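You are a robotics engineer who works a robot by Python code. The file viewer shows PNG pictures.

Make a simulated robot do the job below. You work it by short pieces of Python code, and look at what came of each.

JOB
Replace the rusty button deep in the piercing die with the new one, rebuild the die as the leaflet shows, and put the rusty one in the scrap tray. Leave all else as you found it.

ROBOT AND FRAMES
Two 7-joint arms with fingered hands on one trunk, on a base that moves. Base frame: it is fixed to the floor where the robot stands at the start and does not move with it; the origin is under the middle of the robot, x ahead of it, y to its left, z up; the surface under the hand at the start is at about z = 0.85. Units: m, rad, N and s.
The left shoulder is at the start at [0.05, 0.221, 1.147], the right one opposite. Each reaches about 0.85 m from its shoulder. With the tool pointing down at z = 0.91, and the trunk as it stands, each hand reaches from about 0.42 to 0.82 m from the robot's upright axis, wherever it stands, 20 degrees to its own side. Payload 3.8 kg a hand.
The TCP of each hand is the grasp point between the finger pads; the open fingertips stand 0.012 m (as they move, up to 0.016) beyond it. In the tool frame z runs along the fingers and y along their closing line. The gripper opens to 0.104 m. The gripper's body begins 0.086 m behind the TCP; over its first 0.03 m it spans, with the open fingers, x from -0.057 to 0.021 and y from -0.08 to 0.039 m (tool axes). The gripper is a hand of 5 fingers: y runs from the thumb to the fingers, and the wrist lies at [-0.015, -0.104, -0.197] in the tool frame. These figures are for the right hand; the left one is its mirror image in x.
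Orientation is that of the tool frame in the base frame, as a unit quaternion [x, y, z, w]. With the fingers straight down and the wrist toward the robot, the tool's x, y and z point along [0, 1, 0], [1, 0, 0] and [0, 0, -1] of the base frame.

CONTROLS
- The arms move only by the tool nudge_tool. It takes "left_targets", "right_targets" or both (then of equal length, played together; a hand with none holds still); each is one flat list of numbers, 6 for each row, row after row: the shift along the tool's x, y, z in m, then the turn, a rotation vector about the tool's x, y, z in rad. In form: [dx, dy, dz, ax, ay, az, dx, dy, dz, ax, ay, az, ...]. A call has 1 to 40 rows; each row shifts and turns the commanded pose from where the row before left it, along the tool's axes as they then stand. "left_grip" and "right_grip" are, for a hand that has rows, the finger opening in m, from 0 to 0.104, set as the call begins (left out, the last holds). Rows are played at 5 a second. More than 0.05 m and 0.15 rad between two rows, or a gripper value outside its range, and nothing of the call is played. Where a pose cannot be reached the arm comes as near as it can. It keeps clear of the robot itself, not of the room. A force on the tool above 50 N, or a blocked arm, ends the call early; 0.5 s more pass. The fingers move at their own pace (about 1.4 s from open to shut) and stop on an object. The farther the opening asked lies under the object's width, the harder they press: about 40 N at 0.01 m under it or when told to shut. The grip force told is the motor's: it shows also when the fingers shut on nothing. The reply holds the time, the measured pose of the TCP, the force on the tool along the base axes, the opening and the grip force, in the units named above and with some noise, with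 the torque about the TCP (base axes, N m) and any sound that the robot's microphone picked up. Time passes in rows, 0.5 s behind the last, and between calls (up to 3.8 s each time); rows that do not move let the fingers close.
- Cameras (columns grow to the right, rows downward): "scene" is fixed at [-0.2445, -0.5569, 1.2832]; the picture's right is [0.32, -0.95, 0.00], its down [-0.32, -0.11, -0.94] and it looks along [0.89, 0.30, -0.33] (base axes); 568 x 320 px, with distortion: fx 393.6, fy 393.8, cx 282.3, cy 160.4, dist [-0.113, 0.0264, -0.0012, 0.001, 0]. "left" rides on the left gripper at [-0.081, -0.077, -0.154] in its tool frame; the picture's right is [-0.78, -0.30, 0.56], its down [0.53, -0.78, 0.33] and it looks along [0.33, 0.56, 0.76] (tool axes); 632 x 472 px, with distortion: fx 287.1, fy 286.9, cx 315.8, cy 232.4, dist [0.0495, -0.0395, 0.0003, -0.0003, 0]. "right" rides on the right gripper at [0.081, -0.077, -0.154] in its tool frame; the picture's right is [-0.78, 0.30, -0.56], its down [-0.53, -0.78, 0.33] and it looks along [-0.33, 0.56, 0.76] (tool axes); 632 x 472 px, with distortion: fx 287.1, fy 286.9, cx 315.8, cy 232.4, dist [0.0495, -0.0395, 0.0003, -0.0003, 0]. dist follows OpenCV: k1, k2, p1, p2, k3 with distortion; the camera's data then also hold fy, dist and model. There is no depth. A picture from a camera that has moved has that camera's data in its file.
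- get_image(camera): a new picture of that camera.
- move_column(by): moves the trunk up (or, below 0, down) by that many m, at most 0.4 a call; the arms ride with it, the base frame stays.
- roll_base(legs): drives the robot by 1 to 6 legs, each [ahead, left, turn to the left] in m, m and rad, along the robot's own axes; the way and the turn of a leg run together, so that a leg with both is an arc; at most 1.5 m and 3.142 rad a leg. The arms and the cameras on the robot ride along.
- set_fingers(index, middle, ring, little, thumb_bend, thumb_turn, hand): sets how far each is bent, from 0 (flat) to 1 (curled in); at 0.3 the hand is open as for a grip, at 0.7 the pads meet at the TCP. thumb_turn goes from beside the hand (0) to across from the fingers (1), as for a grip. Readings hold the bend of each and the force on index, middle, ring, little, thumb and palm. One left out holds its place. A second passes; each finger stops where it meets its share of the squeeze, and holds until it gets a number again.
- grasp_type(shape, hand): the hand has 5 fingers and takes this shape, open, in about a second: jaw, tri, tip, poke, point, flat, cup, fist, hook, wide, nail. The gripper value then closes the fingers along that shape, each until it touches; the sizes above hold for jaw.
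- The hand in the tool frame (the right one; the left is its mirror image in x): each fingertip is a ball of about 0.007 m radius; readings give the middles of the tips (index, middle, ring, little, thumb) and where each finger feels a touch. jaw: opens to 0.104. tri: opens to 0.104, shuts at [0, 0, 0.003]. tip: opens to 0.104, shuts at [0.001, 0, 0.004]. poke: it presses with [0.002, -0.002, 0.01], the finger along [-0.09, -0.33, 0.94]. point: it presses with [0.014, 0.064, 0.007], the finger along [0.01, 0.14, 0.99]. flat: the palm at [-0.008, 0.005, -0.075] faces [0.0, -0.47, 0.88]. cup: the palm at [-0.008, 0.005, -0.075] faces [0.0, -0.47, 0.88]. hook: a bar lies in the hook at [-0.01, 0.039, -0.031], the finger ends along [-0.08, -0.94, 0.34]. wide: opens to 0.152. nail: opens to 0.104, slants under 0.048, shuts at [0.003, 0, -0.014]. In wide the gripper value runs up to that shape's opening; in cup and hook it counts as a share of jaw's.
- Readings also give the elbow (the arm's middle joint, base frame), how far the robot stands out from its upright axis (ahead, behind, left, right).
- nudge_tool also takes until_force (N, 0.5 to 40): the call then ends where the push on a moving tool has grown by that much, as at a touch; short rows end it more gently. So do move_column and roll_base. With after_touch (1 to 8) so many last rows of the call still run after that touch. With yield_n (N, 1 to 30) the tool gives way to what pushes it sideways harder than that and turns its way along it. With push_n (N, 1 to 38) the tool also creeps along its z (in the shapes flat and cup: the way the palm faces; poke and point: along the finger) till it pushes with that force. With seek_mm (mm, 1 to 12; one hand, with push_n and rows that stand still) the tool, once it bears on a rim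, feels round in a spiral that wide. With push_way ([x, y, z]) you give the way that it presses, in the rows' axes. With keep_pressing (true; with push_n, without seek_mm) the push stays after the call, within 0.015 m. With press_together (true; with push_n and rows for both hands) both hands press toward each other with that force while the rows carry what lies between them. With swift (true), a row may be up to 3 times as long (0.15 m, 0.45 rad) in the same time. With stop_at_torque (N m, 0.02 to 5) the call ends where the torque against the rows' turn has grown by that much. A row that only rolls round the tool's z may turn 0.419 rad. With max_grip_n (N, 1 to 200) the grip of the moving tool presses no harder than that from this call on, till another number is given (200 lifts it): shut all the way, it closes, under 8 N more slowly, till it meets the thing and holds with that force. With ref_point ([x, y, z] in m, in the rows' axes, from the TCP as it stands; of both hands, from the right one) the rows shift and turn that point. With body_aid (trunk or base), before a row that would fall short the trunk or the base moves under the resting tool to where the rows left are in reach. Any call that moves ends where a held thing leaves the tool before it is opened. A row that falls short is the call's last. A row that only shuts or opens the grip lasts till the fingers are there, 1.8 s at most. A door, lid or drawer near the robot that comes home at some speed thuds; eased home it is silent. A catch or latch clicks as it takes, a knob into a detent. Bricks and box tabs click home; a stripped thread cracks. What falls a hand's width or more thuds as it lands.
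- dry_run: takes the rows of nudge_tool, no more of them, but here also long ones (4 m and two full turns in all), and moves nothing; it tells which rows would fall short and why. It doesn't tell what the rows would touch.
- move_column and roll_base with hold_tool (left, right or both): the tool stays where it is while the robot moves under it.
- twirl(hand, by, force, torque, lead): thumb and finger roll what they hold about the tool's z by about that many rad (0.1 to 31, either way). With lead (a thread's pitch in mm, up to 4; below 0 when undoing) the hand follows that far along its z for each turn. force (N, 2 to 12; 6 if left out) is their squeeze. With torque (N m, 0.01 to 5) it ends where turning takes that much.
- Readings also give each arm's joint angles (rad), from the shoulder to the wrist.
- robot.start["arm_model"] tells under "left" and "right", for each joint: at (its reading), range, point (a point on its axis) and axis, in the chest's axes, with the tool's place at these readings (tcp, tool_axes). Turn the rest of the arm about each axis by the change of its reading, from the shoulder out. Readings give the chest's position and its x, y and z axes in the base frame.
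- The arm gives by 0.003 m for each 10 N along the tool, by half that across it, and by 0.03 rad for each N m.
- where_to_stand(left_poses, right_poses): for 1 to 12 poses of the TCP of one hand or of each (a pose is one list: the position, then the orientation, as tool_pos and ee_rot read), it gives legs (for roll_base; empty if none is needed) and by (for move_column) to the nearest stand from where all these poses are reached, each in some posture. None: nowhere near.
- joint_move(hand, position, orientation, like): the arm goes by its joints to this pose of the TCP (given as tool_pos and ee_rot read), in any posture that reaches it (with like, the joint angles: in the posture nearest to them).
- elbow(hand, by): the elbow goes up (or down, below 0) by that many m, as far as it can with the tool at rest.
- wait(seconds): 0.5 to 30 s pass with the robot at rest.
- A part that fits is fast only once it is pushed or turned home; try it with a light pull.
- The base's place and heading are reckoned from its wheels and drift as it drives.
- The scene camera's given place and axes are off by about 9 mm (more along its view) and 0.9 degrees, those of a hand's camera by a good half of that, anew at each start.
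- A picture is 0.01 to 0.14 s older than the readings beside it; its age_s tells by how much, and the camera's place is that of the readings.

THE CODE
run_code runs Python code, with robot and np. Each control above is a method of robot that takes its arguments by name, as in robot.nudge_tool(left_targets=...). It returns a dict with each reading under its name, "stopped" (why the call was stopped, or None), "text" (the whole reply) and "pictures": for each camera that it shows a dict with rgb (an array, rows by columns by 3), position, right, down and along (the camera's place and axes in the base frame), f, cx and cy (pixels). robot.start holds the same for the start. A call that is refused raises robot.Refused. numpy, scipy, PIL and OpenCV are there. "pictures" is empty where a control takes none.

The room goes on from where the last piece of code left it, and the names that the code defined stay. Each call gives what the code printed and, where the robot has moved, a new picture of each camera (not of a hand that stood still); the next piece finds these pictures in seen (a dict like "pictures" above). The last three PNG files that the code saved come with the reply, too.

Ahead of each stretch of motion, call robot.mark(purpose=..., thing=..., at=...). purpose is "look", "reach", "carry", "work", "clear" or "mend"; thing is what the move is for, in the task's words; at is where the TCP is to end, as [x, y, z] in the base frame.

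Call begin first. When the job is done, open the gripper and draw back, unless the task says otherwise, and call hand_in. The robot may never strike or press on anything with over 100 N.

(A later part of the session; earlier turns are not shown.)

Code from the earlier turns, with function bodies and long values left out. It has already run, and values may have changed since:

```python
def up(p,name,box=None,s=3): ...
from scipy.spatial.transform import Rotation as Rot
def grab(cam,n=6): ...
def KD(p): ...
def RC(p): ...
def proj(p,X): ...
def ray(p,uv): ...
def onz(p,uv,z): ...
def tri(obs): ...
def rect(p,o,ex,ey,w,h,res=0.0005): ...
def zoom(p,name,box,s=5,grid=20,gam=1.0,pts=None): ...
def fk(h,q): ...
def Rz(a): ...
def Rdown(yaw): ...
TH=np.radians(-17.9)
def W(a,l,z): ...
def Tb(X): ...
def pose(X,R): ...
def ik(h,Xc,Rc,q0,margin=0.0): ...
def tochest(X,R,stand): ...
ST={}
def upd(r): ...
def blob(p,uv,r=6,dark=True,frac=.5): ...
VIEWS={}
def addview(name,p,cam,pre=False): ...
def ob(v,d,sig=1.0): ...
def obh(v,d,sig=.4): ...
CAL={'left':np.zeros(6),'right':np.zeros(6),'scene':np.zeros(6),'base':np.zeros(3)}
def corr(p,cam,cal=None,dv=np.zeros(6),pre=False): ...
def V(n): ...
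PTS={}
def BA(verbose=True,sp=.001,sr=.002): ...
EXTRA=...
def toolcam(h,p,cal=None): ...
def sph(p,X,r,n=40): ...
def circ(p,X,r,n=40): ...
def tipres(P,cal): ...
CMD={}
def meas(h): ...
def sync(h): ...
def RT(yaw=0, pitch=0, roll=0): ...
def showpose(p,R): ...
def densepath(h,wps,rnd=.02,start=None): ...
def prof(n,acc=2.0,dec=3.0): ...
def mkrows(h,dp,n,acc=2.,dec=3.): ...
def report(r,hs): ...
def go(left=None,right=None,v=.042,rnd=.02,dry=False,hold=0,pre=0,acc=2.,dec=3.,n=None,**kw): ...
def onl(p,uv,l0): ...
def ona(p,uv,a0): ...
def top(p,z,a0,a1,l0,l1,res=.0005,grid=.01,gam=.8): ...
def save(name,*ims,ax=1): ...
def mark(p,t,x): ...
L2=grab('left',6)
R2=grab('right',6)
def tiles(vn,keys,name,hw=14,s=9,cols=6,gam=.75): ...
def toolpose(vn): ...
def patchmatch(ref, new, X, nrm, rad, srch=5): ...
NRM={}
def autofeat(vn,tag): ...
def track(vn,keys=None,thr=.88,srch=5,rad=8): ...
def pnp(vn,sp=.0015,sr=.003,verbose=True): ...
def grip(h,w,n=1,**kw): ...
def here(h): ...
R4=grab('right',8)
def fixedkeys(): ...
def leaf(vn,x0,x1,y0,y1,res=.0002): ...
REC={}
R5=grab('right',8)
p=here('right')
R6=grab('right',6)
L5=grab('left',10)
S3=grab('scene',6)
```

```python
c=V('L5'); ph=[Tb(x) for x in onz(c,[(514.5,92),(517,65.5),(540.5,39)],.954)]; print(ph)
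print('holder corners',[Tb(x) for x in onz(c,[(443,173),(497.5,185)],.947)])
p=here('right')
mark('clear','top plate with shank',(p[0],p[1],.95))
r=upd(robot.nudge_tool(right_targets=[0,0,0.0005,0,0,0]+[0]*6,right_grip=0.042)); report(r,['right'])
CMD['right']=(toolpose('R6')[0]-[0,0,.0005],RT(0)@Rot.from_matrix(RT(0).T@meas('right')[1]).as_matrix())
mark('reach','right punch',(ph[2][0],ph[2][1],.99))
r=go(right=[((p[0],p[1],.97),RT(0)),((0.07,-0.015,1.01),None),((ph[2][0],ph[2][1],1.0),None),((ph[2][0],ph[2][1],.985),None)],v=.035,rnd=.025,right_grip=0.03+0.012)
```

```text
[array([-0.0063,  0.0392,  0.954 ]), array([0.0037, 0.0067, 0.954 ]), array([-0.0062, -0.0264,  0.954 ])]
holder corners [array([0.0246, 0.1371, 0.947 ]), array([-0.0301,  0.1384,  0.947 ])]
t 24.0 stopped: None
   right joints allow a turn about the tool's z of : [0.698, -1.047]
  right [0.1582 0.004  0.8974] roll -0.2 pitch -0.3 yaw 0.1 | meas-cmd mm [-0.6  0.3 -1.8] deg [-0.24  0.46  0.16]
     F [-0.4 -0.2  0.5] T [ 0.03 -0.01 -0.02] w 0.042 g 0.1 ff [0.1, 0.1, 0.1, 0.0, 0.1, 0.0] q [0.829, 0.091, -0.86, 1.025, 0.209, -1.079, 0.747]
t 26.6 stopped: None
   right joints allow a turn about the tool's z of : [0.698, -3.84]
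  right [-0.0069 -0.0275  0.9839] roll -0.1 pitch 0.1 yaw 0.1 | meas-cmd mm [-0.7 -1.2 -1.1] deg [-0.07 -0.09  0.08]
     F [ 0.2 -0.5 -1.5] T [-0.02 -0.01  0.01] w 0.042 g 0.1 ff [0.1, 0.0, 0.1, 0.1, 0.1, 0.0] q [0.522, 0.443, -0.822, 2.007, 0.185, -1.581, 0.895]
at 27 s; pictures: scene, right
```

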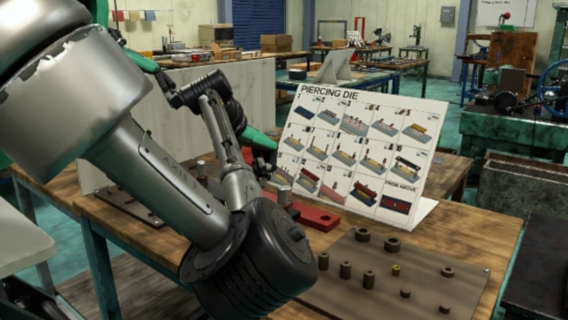

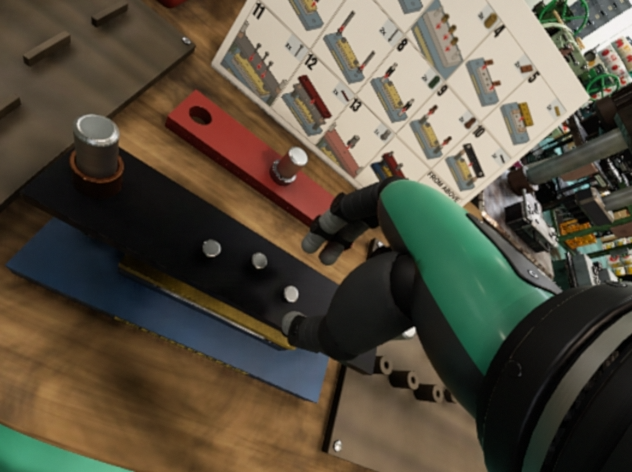

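```python
def BA2(iters=4,sp=.001,sr=.002,show=()):
    vs=[n for n in VIEWS if len(VIEWS[n]['obs'])>0]; cnt={}
    for n in vs:
        for k in VIEWS[n]['obs']: cnt[k]=cnt.get(k,0)+1
    ks=[k for k in cnt if cnt[k]>1]
    for k in ks:
        if k not in PTS: PTS[k]=tri([(V(n),VIEWS[n]['obs'][k][0]) for n in vs if k in VIEWS[n]['obs']])[0]
    ix={k:i for i,k in enumerate(ks)}; o=21+6*len(vs); N=o+3*len(ks); co={'left':0,'right':6,'scene':12}
    x=np.r_[CAL['left'],CAL['right'],CAL['scene'],CAL['base'],np.concatenate([VIEWS[n].get('dv',np.zeros(6)) for n in vs]),np.concatenate([PTS[k] for k in ks])]
    x00=x.copy()
    def un(x): return dict(left=x[:6],right=x[6:12],scene=x[12:18],base=x[18:21]),x[21:o].reshape(-1,6),x[o:].reshape(-1,3)
    def ext(x):
        cal,dv,X=un(x); Pd={k:X[ix[k]] for k in ks}; return np.concatenate([np.atleast_1d(g(Pd,cal)) for g in EXTRA])
    for it in range(iters):
        H=np.zeros((N,N)); g=np.zeros(N); cal,dv,X=un(x); E={}
        for i,n in enumerate(vs):
            v=VIEWS[n]; kk=[k for k in v['obs'] if k in ix]; I=np.array([ix[k] for k in kk],int)
            if not len(I): continue
            uv=np.array([v['obs'][k][0] for k in kk]); sg=np.array([v['obs'][k][1] for k in kk])
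            c=corr(v['p'],v['cam'],cal,dv[i],v['pre']); u0=proj(c,X[I]); e=u0-uv; E[n]=(kk,e)
            w=1/sg/np.sqrt(1+(np.linalg.norm(e,axis=1)/sg/2)**2); J=np.zeros((len(I),2,N)); h=1e-6
            for j in range(6):
                d=(proj(corr(v['p'],v['cam'],cal,dv[i]+np.eye(6)[j]*h,v['pre']),X[I])-u0)/h; J[:,:,co[v['cam']]+j]=d; J[:,:,21+6*i+j]=d
            for j in range(3):
                J[np.arange(len(I)),:,o+3*I+j]=(proj(c,X[I]+np.eye(3)[j]*h)-u0)/h
                if v['pre']: J[:,:,18+j]=(proj(corr(v['p'],v['cam'],dict(cal,base=cal['base']+np.eye(3)[j]*h),dv[i],True),X[I])-u0)/h
            J=(J*w[:,None,None]).reshape(-1,N); nz=np.abs(J).sum(0)>0; Jn=J[:,nz]; H[np.ix_(nz,nz)]+=Jn.T@Jn; g[nz]+=Jn.T@(e*w[:,None]).ravel()
        s=np.r_[[.003]*3+[.006]*3,[.003]*3+[.006]*3,[.008]*3+[.015]*3,[.003,.003,.006],np.concatenate([np.array([sp]*3+[sr]*3)*(.1 if VIEWS[n]['cam']=='scene' else 1) for n in vs]),[.01]*(3*len(ks))]
        m=np.r_[np.zeros(o),x00[o:]]; H[np.diag_indices(N)]+=1/s**2; g+=(x-m)/s**2
        e0=ext(x); cols=list(range(12))+[o+3*ix[k]+j for k in ks if k not in NRM for j in range(3)]; J=np.zeros((len(e0),N))
        for j in cols: y=x.copy(); y[j]+=1e-6; J[:,j]=(ext(y)-e0)/1e-6
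        H+=J.T@J; g+=J.T@e0; x=x-np.linalg.solve(H,g)
    cal,dv,X=un(x); CAL.update(cal); sd=np.sqrt(np.diag(np.linalg.inv(H)))
    for i,n in enumerate(vs): VIEWS[n]['dv']=dv[i]
    for k in ks: PTS[k]=X[ix[k]]
    for j,k in enumerate(['left','right']): print(k,np.round(CAL[k]*1000,1),np.round(sd[6*j:6*j+6]*1000,1))
    for n in vs[-8:]:
        if n in E: print(n,len(E[n][0]),'rms %.2f'%np.sqrt((E[n][1]**2).mean()),np.round(VIEWS[n]['dv']*1000,1))
    for n in E:
        for k,e in zip(*E[n]):
            if np.linalg.norm(e)>2 and k in NRM: del VIEWS[n]['obs'][k]
    for k in show: print(k,Tb(PTS[k]),np.round(sd[o+3*ix[k]:][:3]*1000,1))
MOV=['redNL','redNR','redFL','redFR','shank']
def look(h,name,n=5,keys=None):
    p=grab(h,n); addview(name,p,h); VIEWS[name]['meas']=meas(h); VIEWS[name]['cmd']=CMD[h]; VIEWS[name]['tips']=np.array(ST[h+'_fingertips']); track(name,keys or fixedkeys()); pnp(name); return p
R7=look('right','R7',8)
del VIEWS['L4']; VIEWS['L5']['obs']={}
BA2(show=['pilL','pilR','p1','p2','p3','btn','blueNL','blueNR','leafBL'])
print(showpose(*toolpose('R7')))
zoom(R7,'r.png',(190,225,320,320),11,gam=.5,grid=10)
zoom(L5,'l.png',(490,20,570,110),11,gam=.5,grid=10)
```

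```text
R7 n 28 rms 0.20 dv [-0.3 -0.2 -0.4 -2.9  0.1 -1.2] tool [-0.0057 -0.0258  0.9837] roll -0.2 pitch -0.1 yaw -0.2
left [ 5.2 -0.1  5.3 -1.6 -0.9 -3. ] [0.5 0.6 0.8 1.9 1.9 1.9]
right [ 3.8  1.4 -6.8  2.2 -0.9  2. ] [0.5 0.5 0.7 1.8 1.7 1.6]
R1 34 rms 0.17 [-0.  -0.1 -0.3  1.1 -0.1  0.1]
L2 53 rms 0.30 [-0.6 -0.2 -0.5  0.5  0.1 -0.6]
R2 70 rms 0.15 [-0.4  0.7  0.4 -0.3 -0.5  1.5]
R3 48 rms 0.10 [ 0.4 -0.8  1.3 -1.4 -0.1  0.3]
R4 47 rms 0.18 [-0.   0.8  0.4 -0.9 -0.5 -1.1]
R5 22 rms 0.14 [-0.1 -0.5 -0.9  1.1  0.6  0.9]
R6 18 rms 0.15 [-0.2  0.3 -0.3  0.4 -0.7 -0.3]
R7 28 rms 0.13 [ 0.   0.5 -0.3 -0.8  0.5 -0.8]
pilL [-0.0022  0.1145  0.9989] [0.6 0.6 0.9]
pilR [-0.0023 -0.1048  0.999 ] [0.7 0.7 0.9]
p1 [ 0.0025 -0.1949  0.8917] [0.7 0.7 0.9]
p2 [ 0.0024 -0.2397  0.8918] [0.7 0.7 0.9]
p3 [ 0.0024 -0.2846  0.8917] [0.7 0.8 0.8]
btn [ 0.0619 -0.3084  0.8784] [0.8 0.9 1.1]
blueNL [-0.0569  0.1392  0.8745] [0.6 0.6 1. ]
blueNR [-0.0574 -0.1302  0.8746] [0.6 0.8 0.9]
leafBL [0.2558 0.1509 0.8526] [1.5 0.7 1.6]
[-0.0057 -0.0262  0.9837] roll -0.2 pitch -0.0 yaw -0.2
at 27 s; pictures: r.png, l.png
```

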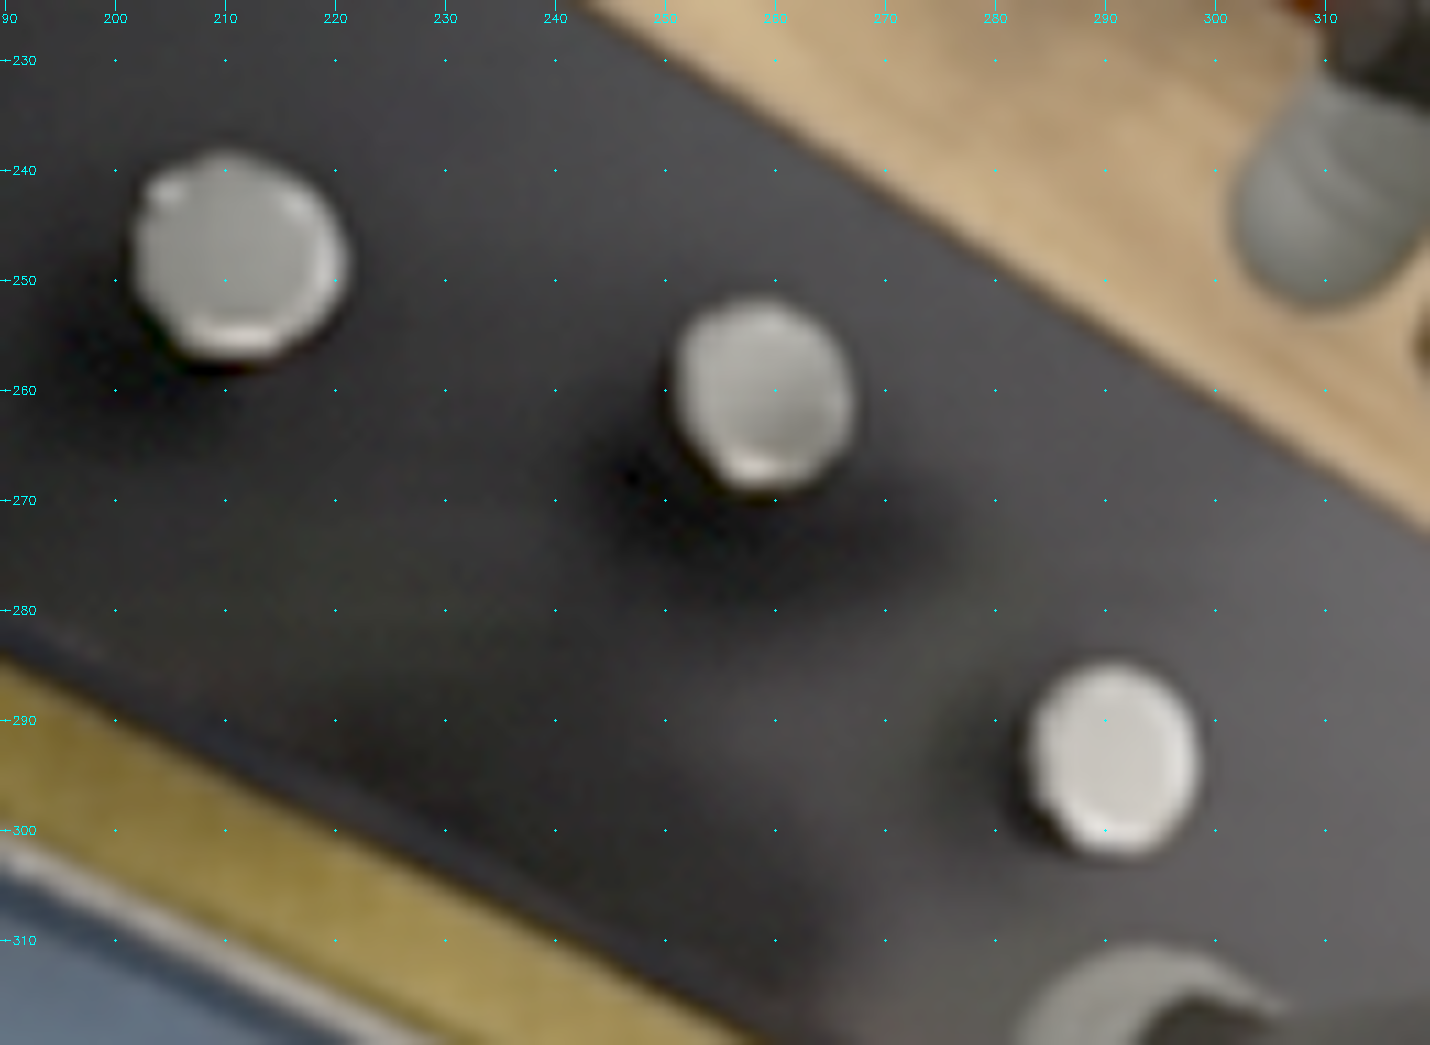

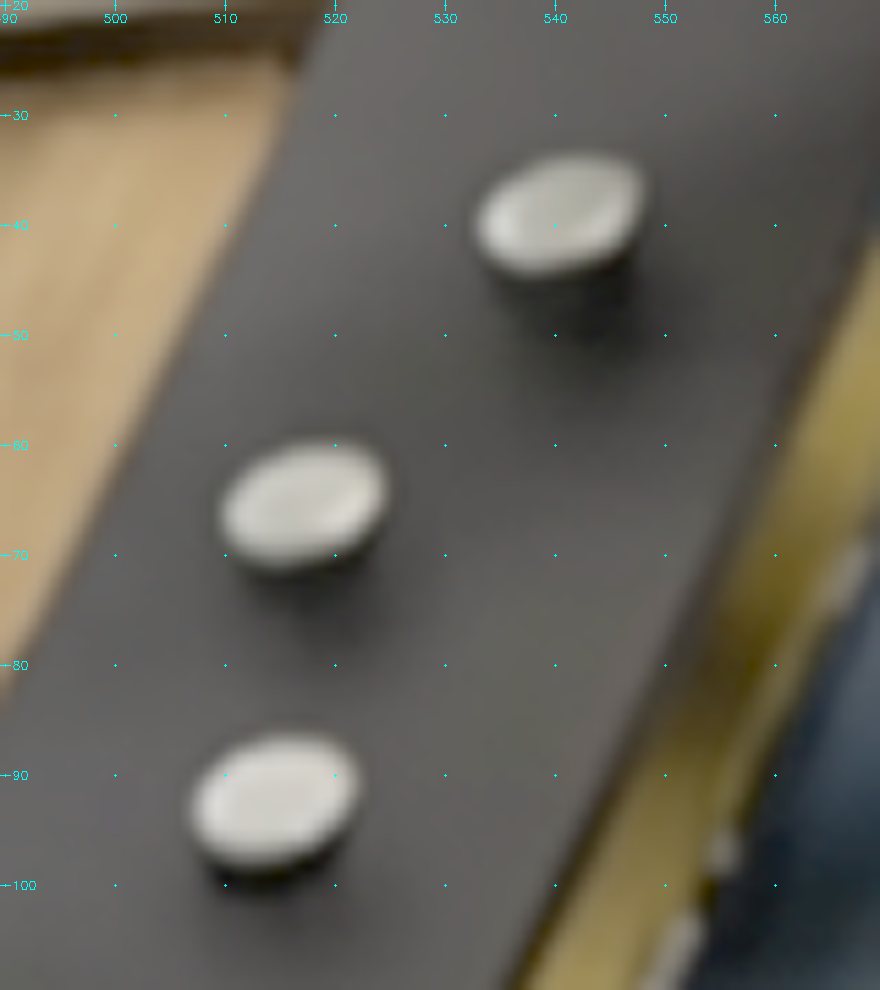

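```python
VIEWS['L5']['dv']=VIEWS['L2']['dv'].copy()
cR=V('R7');cL=V('L5')
PH=[]
for a,b in(((211.3,247.6),(514.5,92.2)),((259,260.3),(517.1,65.4)),((290.9,293.5),(540.4,38.8))):
    X,e=tri([(cR,a),(cL,b)]); PH.append(Tb(X)); print(Tb(X),e)
zoom(R7,'r.png',(0,100,180,290),7,gam=.45,grid=10,pts=np.vstack([proj(cR,[W(0.0248,.1365,z),W(-0.0297,.1365,z)]) for z in(.947,.939)]))
zoom(L5,'l.png',(430,110,540,210),10,gam=.45,grid=10,pts=np.vstack([proj(cL,[W(0.0248,.1365,z),W(-0.0297,.1365,z)]) for z in(.947,.939)]))
S4=grab('scene',10); VIEWS['S4']=dict(p=S4,cam='scene',pre=False,obs={})
zoom(S4,'s.png',(170,150,270,250),10,gam=.5,grid=10,pts=proj(V('S4'),[W(*p) for p in PH]))
```

```text
[-0.0061  0.0379  0.9526] [array([-0. ,  0.1]), array([-0., -0.])]
[0.0042 0.0041 0.9518] [array([ 0.1, -0.1]), array([0.1, 0. ])]
[-0.0056 -0.0298  0.9515] [array([ 0.2, -0.3]), array([0.2, 0.1])]
at 27 s; pictures: r.png, l.png, s.png
```

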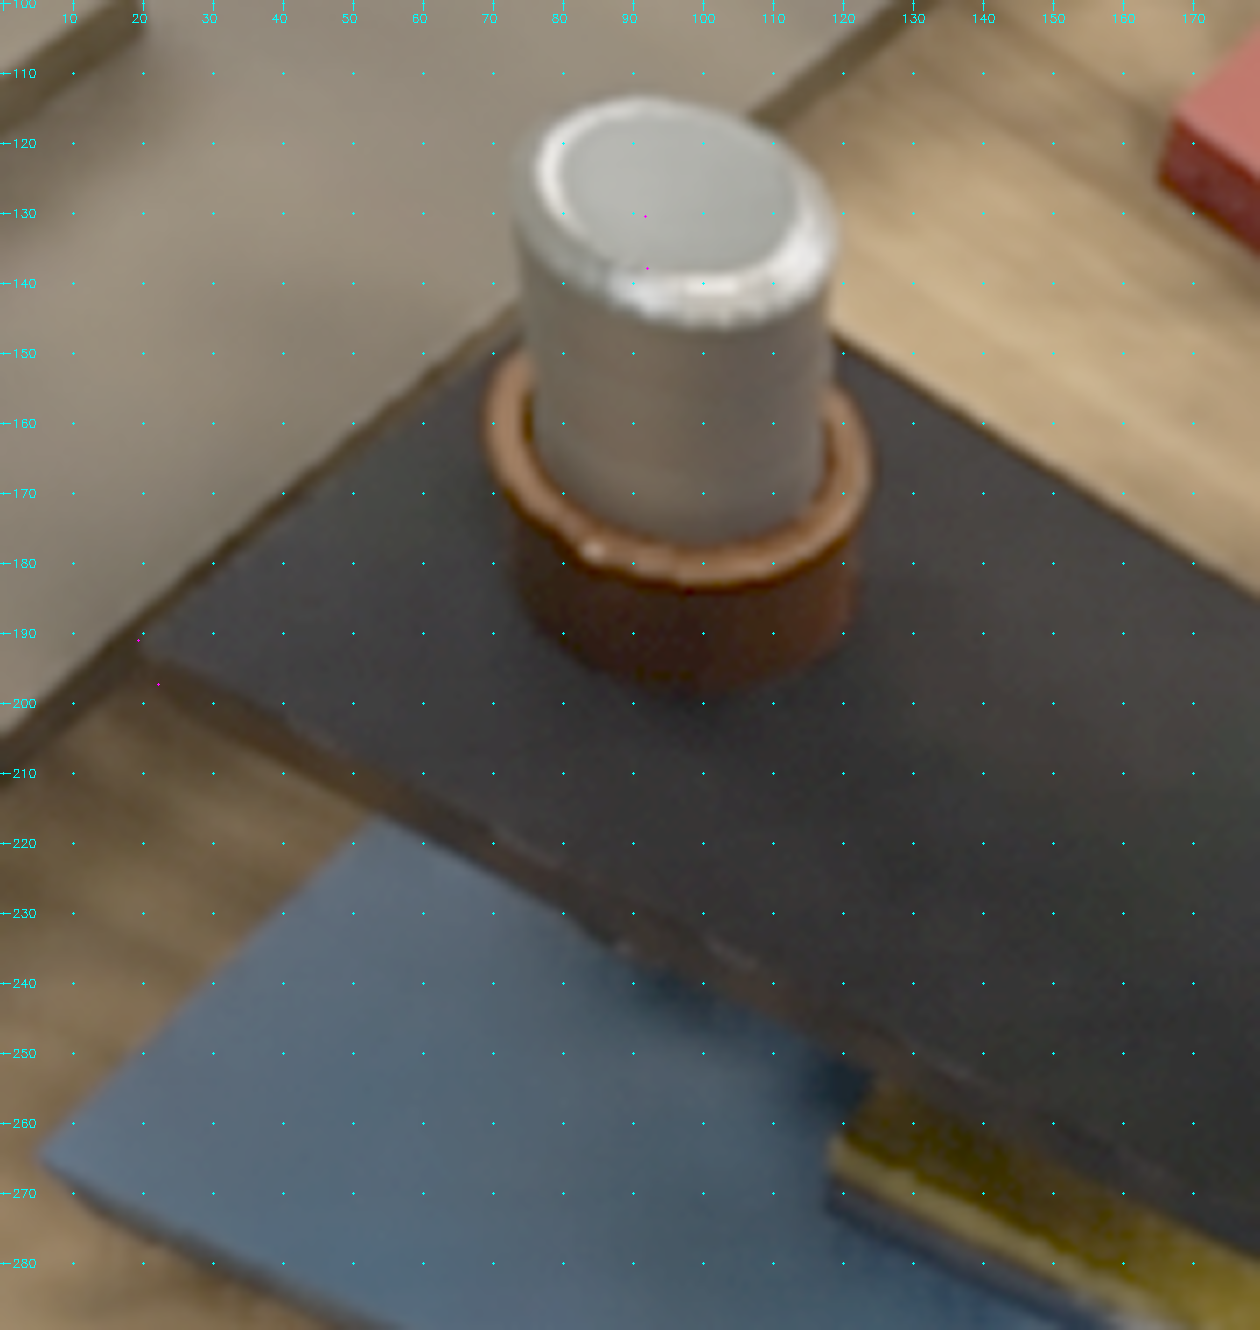

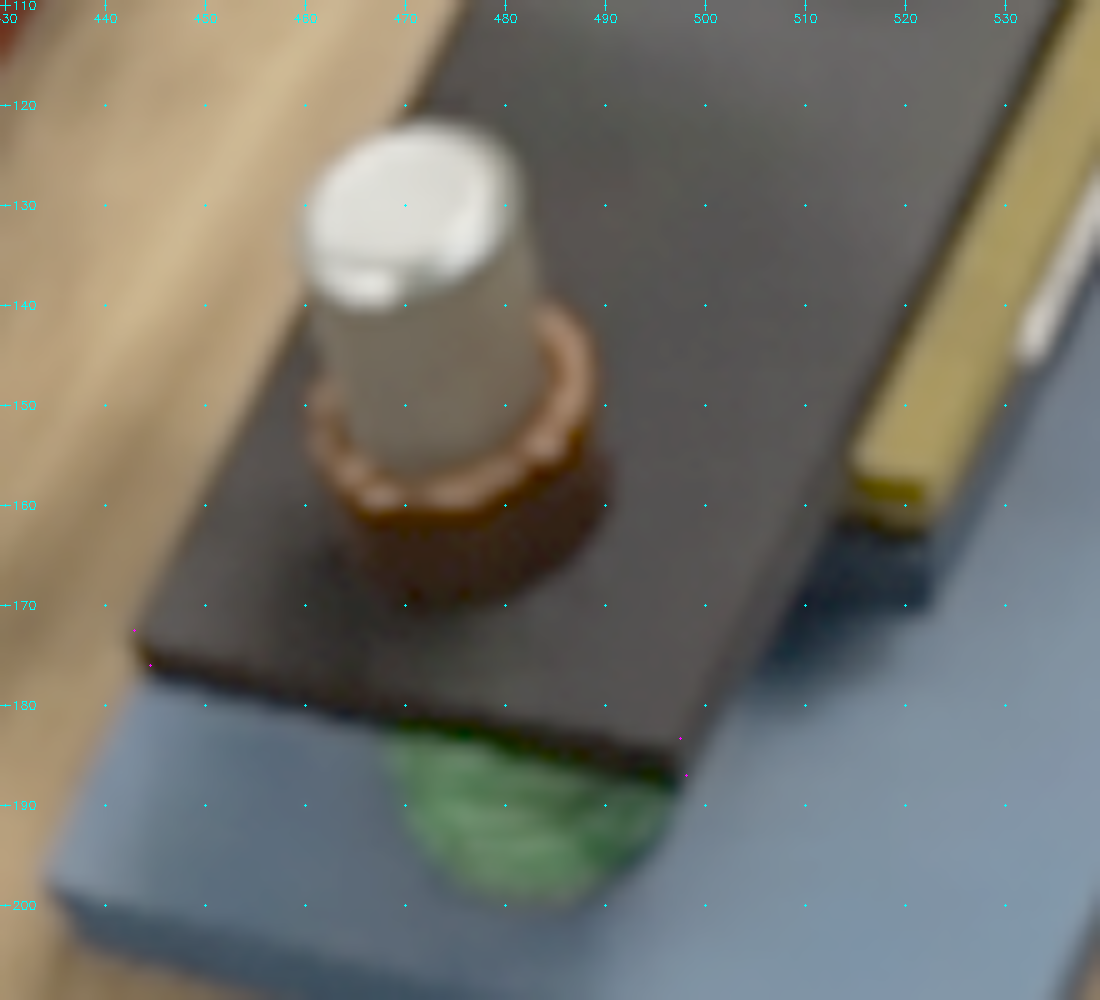

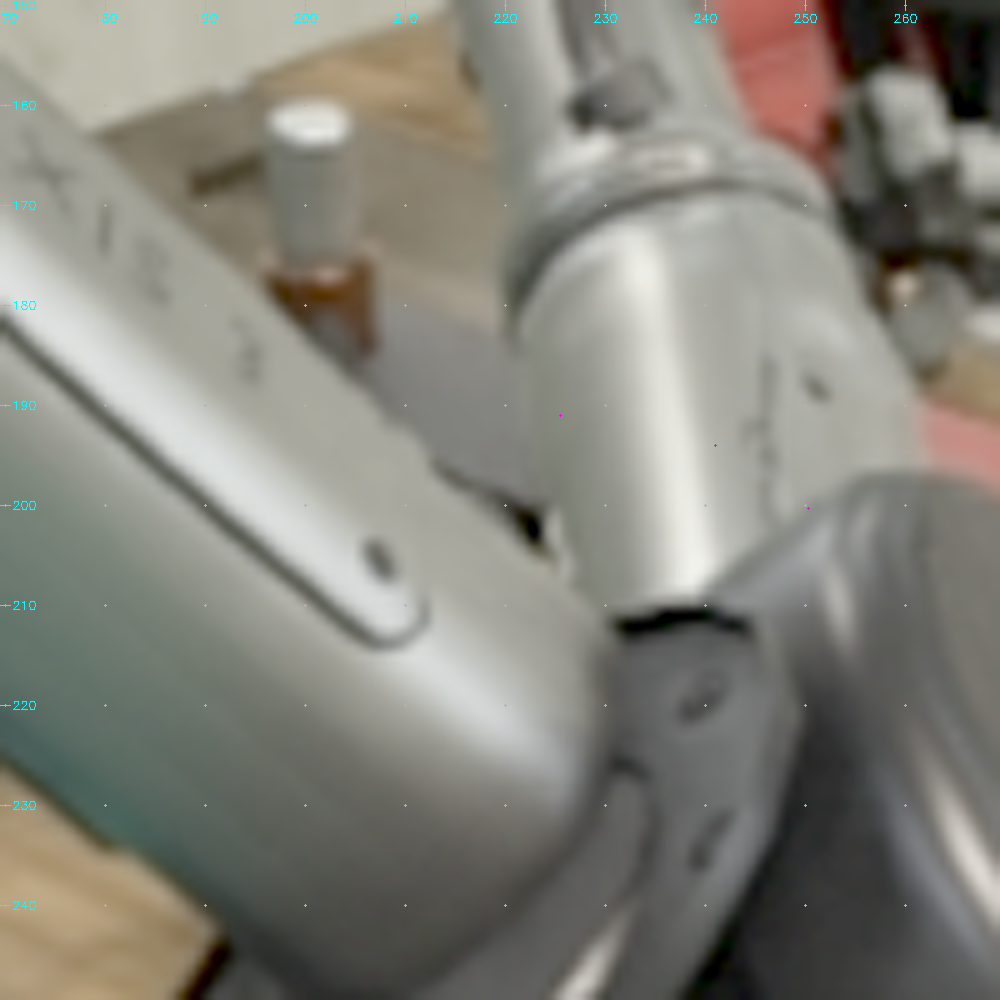

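```python
def camat(h,x,R):
    t=toolcam(h,R2 if h=='right' else L2); q=dict(t); q['position']=W(*x)+R@t['position']; q['right'],q['down'],q['along']=RC(t)@R.T; return q
T=[W(0,.115,1.0),W(0,-.105,1.0),W(0,0,1.04),W(0,0,.9),W(0,-.105,.9),W(0,.3,.88)]
for x,yaw in(((0,-.27,1.08),35),((0,-.26,1.08),45),((0.03,-.25,1.07),45),((0.04,-.24,1.07),30),((0.06,-.25,1.08),20),((0.06,-.25,1.08),0)):
    c=camat('right',x,RT(yaw)); print(x,yaw,Tb(c['position']),np.round(proj(c,T)).astype(int).tolist())
HC=np.array([-0.0023,0.0047])
p=here('right')
go(left=[((-0.002,0.2,1.09),RT(-20)),((HC[0],HC[1],1.05),RT(0)),((HC[0],HC[1],.985),RT(0))],right=[((p[0],p[1],1.045),None),((0.04,-.25,1.07),RT(35))],rnd=.04,dry=True)
```

```text
(0, -0.27, 1.08) 35 [-0.1118 -0.2511  1.2409] [[84, -51], [177, 138], [130, -1], [121, 110], [161, 188], [47, -51]]
(0, -0.26, 1.08) 45 [-0.1134 -0.2608  1.2409] [[155, -30], [211, 147], [190, 20], [166, 118], [188, 192], [116, -40]]
(0.03, -0.25, 1.07) 45 [-0.0834 -0.2508  1.2309] [[127, -42], [183, 149], [159, 9], [141, 118], [165, 198], [96, -48]]
(0.04, -0.24, 1.07) 30 [-0.0697 -0.2114  1.2309] [[20, -33], [132, 178], [56, 15], [69, 137], [124, 225], [-10000, -10000]]
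(0.06, -0.25, 1.08) 20 [-0.0431 -0.2028  1.2409] [[-10000, -10000], [64, 206], [-37, 50], [-5, 162], [74, 249], [-10000, -10000]]
(0.06, -0.25, 1.08) 0 [-0.0207 -0.1704  1.2409] [[-10000, -10000], [17, 282], [-10000, -10000], [-74, 241], [43, 306], [-10000, -10000]]
12 every row is in reach
left fingertips at the last pose, as now bent (base frame): [[0.46, -0.255, 0.982], [0.466, -0.239, 0.981], [0.473, -0.223, 0.985], [0.475, -0.208, 1.004], [0.351, -0.213, 0.983]]
right fingertips at the last pose, as now bent (base frame): [[0.392, -0.47, 1.063], [0.397, -0.487, 1.063], [0.368, -0.513, 1.123], [0.371, -0.523, 1.129], [0.34, -0.495, 1.064]]
at 27 s; pictures: scene
```

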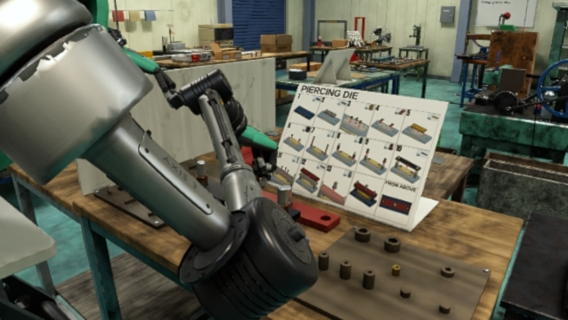

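```python
def go(left=None,right=None,v=.042,rnd=.02,dry=False,hold=0,pre=0,acc=2.,dec=3.,n=None,lag=None,**kw):
    dps={h:densepath(h,w,rnd) for h,w in(('left',left),('right',right)) if w is not None}; ns={}
    for h,d in dps.items():
        k=1
        while np.diff(prof(k,acc,dec)).max()*d[0][-1]>v: k+=1
        ns[h]=n or k
    lag=lag or {}; N=max(ns[h]+lag.get(h,0) for h in dps); a={};ends={}
    for h,d in dps.items():
        rows,ends[h]=mkrows(h,d,ns[h],acc,dec); l0=lag.get(h,0)
        a[h+'_targets']=[float(x) for x in np.vstack([np.zeros((pre+l0,6)),rows,np.zeros((N-l0-ns[h]+hold,6))]).ravel()]
    if dry:
        r=robot.dry_run(**a); print(ns,r['text']); return r
    r=upd(robot.nudge_tool(**a,**kw))
    for h in dps: CMD[h]=ends[h]
    report(r,list(dps))
    if r['stopped']:
        for h in dps: sync(h)
    return r
def report(r,hs):
    print('t',r.get('time_s'),'stopped:',r['stopped'])
    for k in r:
        if k not in robot.start and 'joints allow' not in k and not k.startswith('stopped') and not('mean force' in k and k.split('_')[0] not in hs):
            print('  ',k,':',np.round(np.array(r[k])@Rz(TH),2) if 'mean force' in k else r[k])
    for h in hs:
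        print(' ',h,showpose(*meas(h)),'| meas-cmd mm',np.round((meas(h)[0]-CMD[h][0])@Rz(TH)*1000,1),'elbow',np.round(Tb(ST[h+'_elbow']),2))
        print('     F',np.round(np.array(ST[h+'_force'])@Rz(TH),1),'T',np.round(np.array(ST[h+'_wrist_torque'])@Rz(TH),2),'w',ST[h+'_width'],'g',ST[h+'_gripper_force'],'ff',ST[h+'_finger forces'])
def setcmd(h,vn):
    p,R=toolpose(vn); Rm=meas(h)[1]; CMD[h]=(p,(Rot.from_matrix([R,Rm,CMD[h][1]]).mean()).as_matrix())
setcmd('right','R7'); setcmd('left','L2')
mark('reach','punch holder',(HC[0],HC[1],.985))
r=upd(robot.grasp_type(shape='tri',hand='left'))
p=here('right')
r=go(left=[((-0.002,0.2,1.09),RT(-20)),((HC[0],HC[1],1.05),RT(0)),((HC[0],HC[1],.985),RT(0))],right=[((p[0],p[1],1.05),None),((0.0,-.24,1.11),RT(35))],rnd=.04,lag={'left':2},left_grip=0.075)
```

```text
t 31.5 stopped: None
  left [-0.0033  0.0044  0.985 ] roll 0.1 pitch 0.1 yaw -0.5 | meas-cmd mm [-1.  -0.3  0. ] elbow [-0.24  0.31  1.1 ]
     F [ 0.3 -0.6 -0.4] T [ 0.02 -0.05 -0.02] w 0.0766 g 0.1 ff [0.0, 0.0, 0.1, 0.0, 0.0, 0.1]
  right [-0.0017 -0.2424  1.1085] roll -0.1 pitch 0.1 yaw 35.0 | meas-cmd mm [-1.7 -2.4 -1.5] elbow [-0.35 -0.43  1.16]
     F [-0.7  0.3 -0.4] T [-0.01  0.01 -0.04] w 0.042 g 0.0 ff [0.1, 0.0, 0.1, 0.0, 0.0, 0.1]
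at 32 s; pictures: scene, right, left
```

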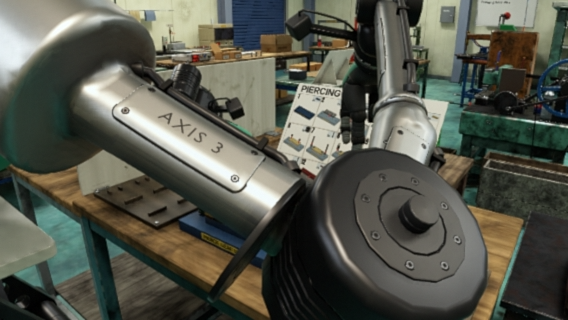

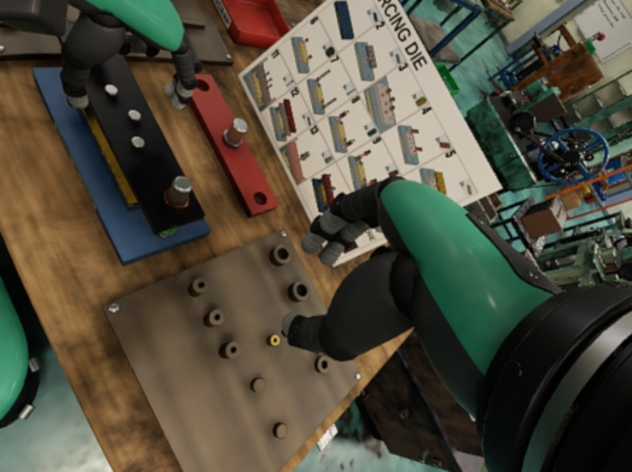

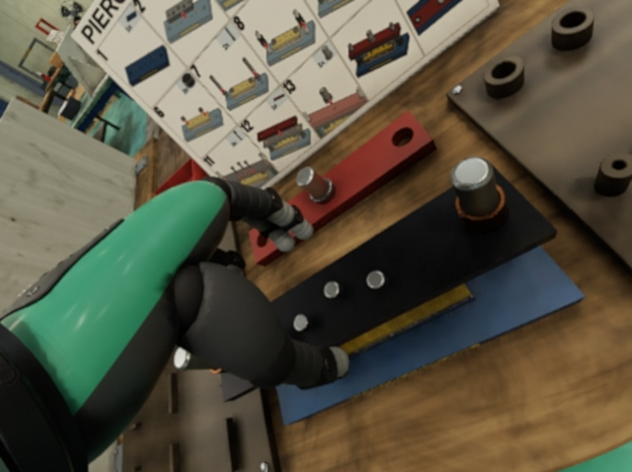

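```python
L6=look('left','L6',6); R8=look('right','R8',6)
named=[k for k in fixedkeys() if k not in NRM]
print([k for k in VIEWS['L6']['obs'] if k not in NRM],[k for k in VIEWS['R8']['obs'] if k not in NRM])
tiles('L6',named,'l.png',hw=12,s=8,cols=8); tiles('R8',named,'r.png',hw=12,s=8,cols=8)
print(np.round(proj(V('L6'),[W(*p) for p in PH]),1),np.round(proj(V('R8'),[W(*p) for p in PH]),1))
print([blob(L6,u,11,False) for u in proj(V('L6'),[W(*p) for p in PH])],[blob(R8,u,9,False) for u in proj(V('R8'),[W(*p) for p in PH])])
```

```text
L6 n 19 rms 0.38 dv [-1.1 -0.9 -2.4  0.2  0.5 -0.1] tool [-0.0031  0.004   0.9867] roll 0.1 pitch 0.1 yaw -0.3
R8 n 35 rms 0.30 dv [-0.6 -0.9 -0.1  0.3 -1.1  0.5] tool [-0.0003 -0.2405  1.1095] roll -0.1 pitch 0.1 yaw 34.9
['sock2', 'bFL'] ['sock2', 'p3', 'btn', 'blueNR', 'blueFR', 'bNL', 'bFR', 'leafBL', 'peg2', 'sock1', 'p1', 'p2', 'bFL']
[[300.8 320.5]
 [332.4 287.3]
 [376.9 276.6]] [[112.1  90.4]
 [135.6 116.5]
 [139.5 144. ]]
[array([299.7906, 322.1988]), array([331.0198, 289.264 ]), array([375.1092, 279.199 ])] [array([110.9934,  88.8124]), array([134.098 , 114.2437]), array([137.4094, 141.3194])]
at 32 s; pictures: l.png, r.png
```

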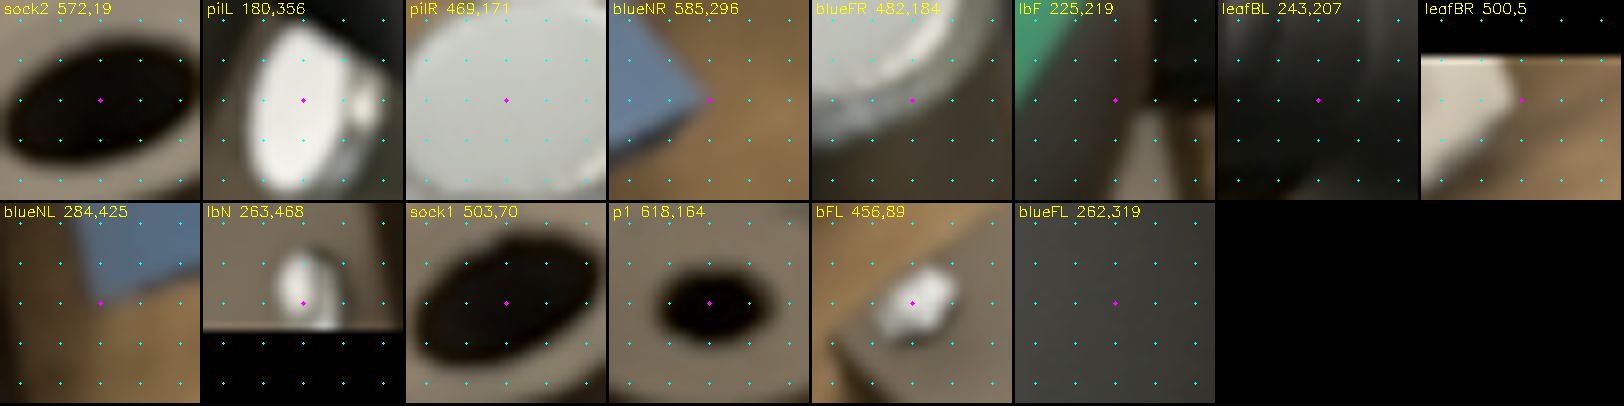

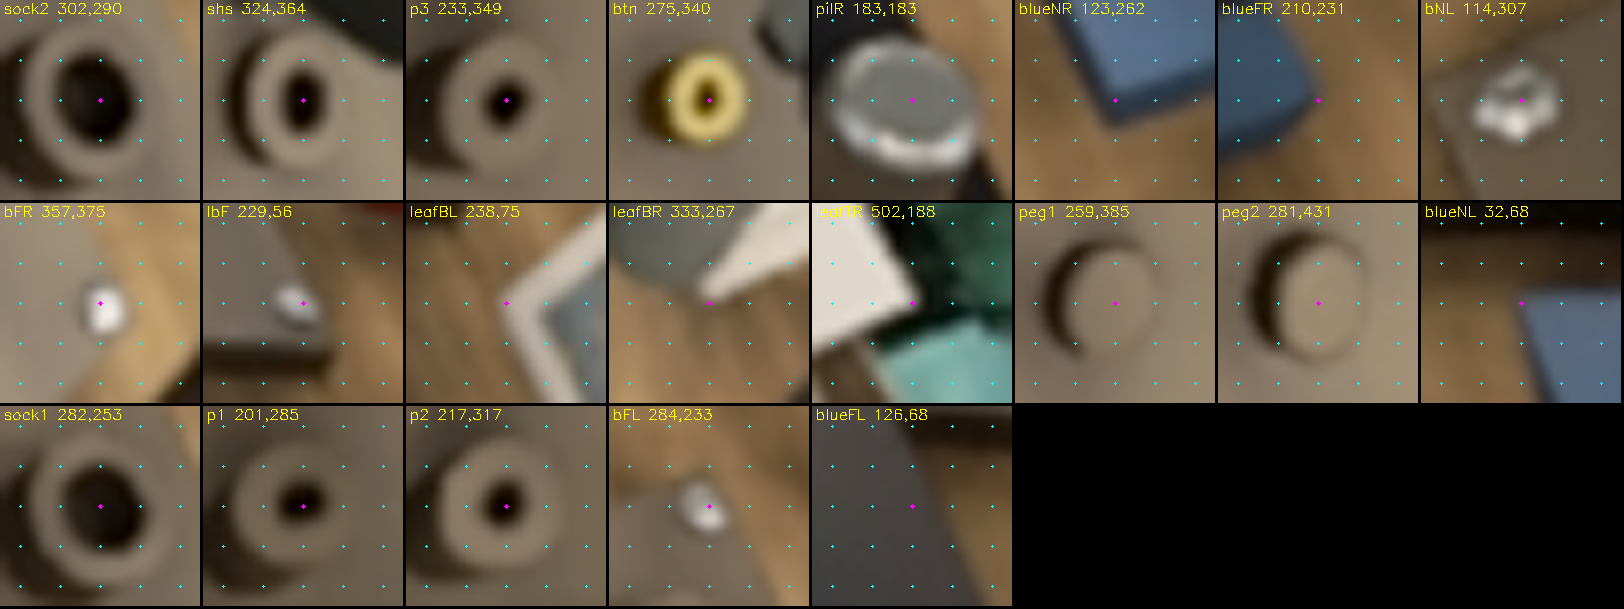

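```python
ob('L6',dict(h0=(299.8,322.2),h1=(331.0,289.3),h2=(375.1,279.2),sock1=(503.2,69.8),p1=(618.6,164.3),blueNR=(585,295.7),blueNL=(283.6,425.3)),.5)
ob('R8',dict(h0=(111.0,88.8),h1=(134.1,114.2),h2=(137.4,141.3),pilR=(182.5,182.3),blueNL=(31.3,66.7),shs=(324,364)),.5)
ob('R7',dict(h0=(211.3,247.6),h1=(259,260.3),h2=(290.9,293.5),pilL=(96.3,127),blueNL=(4.5,264.5)),.5)
track('L5',fixedkeys()); ob('L5',dict(h0=(514.5,92.2),h1=(517.1,65.4),h2=(540.4,38.8)),.5)
MOV+=['h0','h1','h2']
BA2(show=['pilL','pilR','h0','h1','h2','btn'])
print(showpose(*toolpose('L6')))
def rectpts(c,a0,a1,l0,l1,z,n=40):
    t=np.linspace(0,1,n)
    P=[(a0,l0+(l1-l0)*s) for s in t]+[(a1,l0+(l1-l0)*s) for s in t]+[(a0+(a1-a0)*s,l0) for s in t[::4]]+[(a0+(a1-a0)*s,l1) for s in t[::4]]
    return proj(c,[W(a,l,z) for a,l in P])
zoom(L6,'l.png',(200,140,600,430),4,gam=.5,pts=np.vstack([rectpts(V('L6'),-.0297,.025,-.1272,.1366,z) for z in(.9455,)]+[proj(V('L6'),[W(-.0297,l,.9365) for l in np.linspace(-.127,.136,30)])]))
zoom(R8,'r.png',(20,30,230,270),5,gam=.5,pts=np.vstack([rectpts(V('R8'),-.0297,.025,-.1272,.1366,z) for z in(.9455,)]+[proj(V('R8'),[W(a,-.1272,.9365) for a in np.linspace(-.0297,.025,10)])]))
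```

```text
left [ 5.  -0.4  4.8 -2.  -0.5 -3.3] [0.5 0.5 0.7 1.6 1.5 1.6]
right [ 3.5  1.6 -6.5  3.1 -0.2  1.2] [0.5 0.5 0.7 1.5 1.4 1.4]
R3 48 rms 0.11 [ 0.2 -0.8  1.3 -1.5 -0.1  0.3]
R4 47 rms 0.18 [-0.1  0.8  0.4 -1.  -0.5 -1.1]
R5 22 rms 0.15 [-0.2 -0.7 -0.7  1.1  0.5  0.8]
R6 18 rms 0.17 [-0.3  0.1 -0.2  0.4 -0.8 -0.4]
L5 24 rms 0.27 [-0.2 -0.7 -0.4  1.3  0.   1.9]
R7 33 rms 0.13 [-0.3  0.9 -0.2 -0.2  0.9 -0.8]
L6 26 rms 0.20 [-0.8 -0.8 -1.5  0.   0.4 -0.6]
R8 41 rms 0.26 [-0.6 -0.4 -0.2  0.4 -0.8  0.2]
pilL [-0.0021  0.1145  0.9984] [0.5 0.5 0.7]
pilR [-0.0021 -0.1049  0.9985] [0.6 0.6 0.8]
h0 [-0.0071  0.0379  0.9538] [0.5 0.5 0.8]
h1 [0.0029 0.0047 0.9535] [0.5 0.5 0.8]
h2 [-0.0071 -0.0286  0.9535] [0.5 0.5 0.8]
btn [ 0.0624 -0.309   0.8778] [0.7 0.8 1. ]
[-0.0028  0.0042  0.9858] roll 0.1 pitch 0.1 yaw -0.3
at 32 s; pictures: l.png, r.png
```

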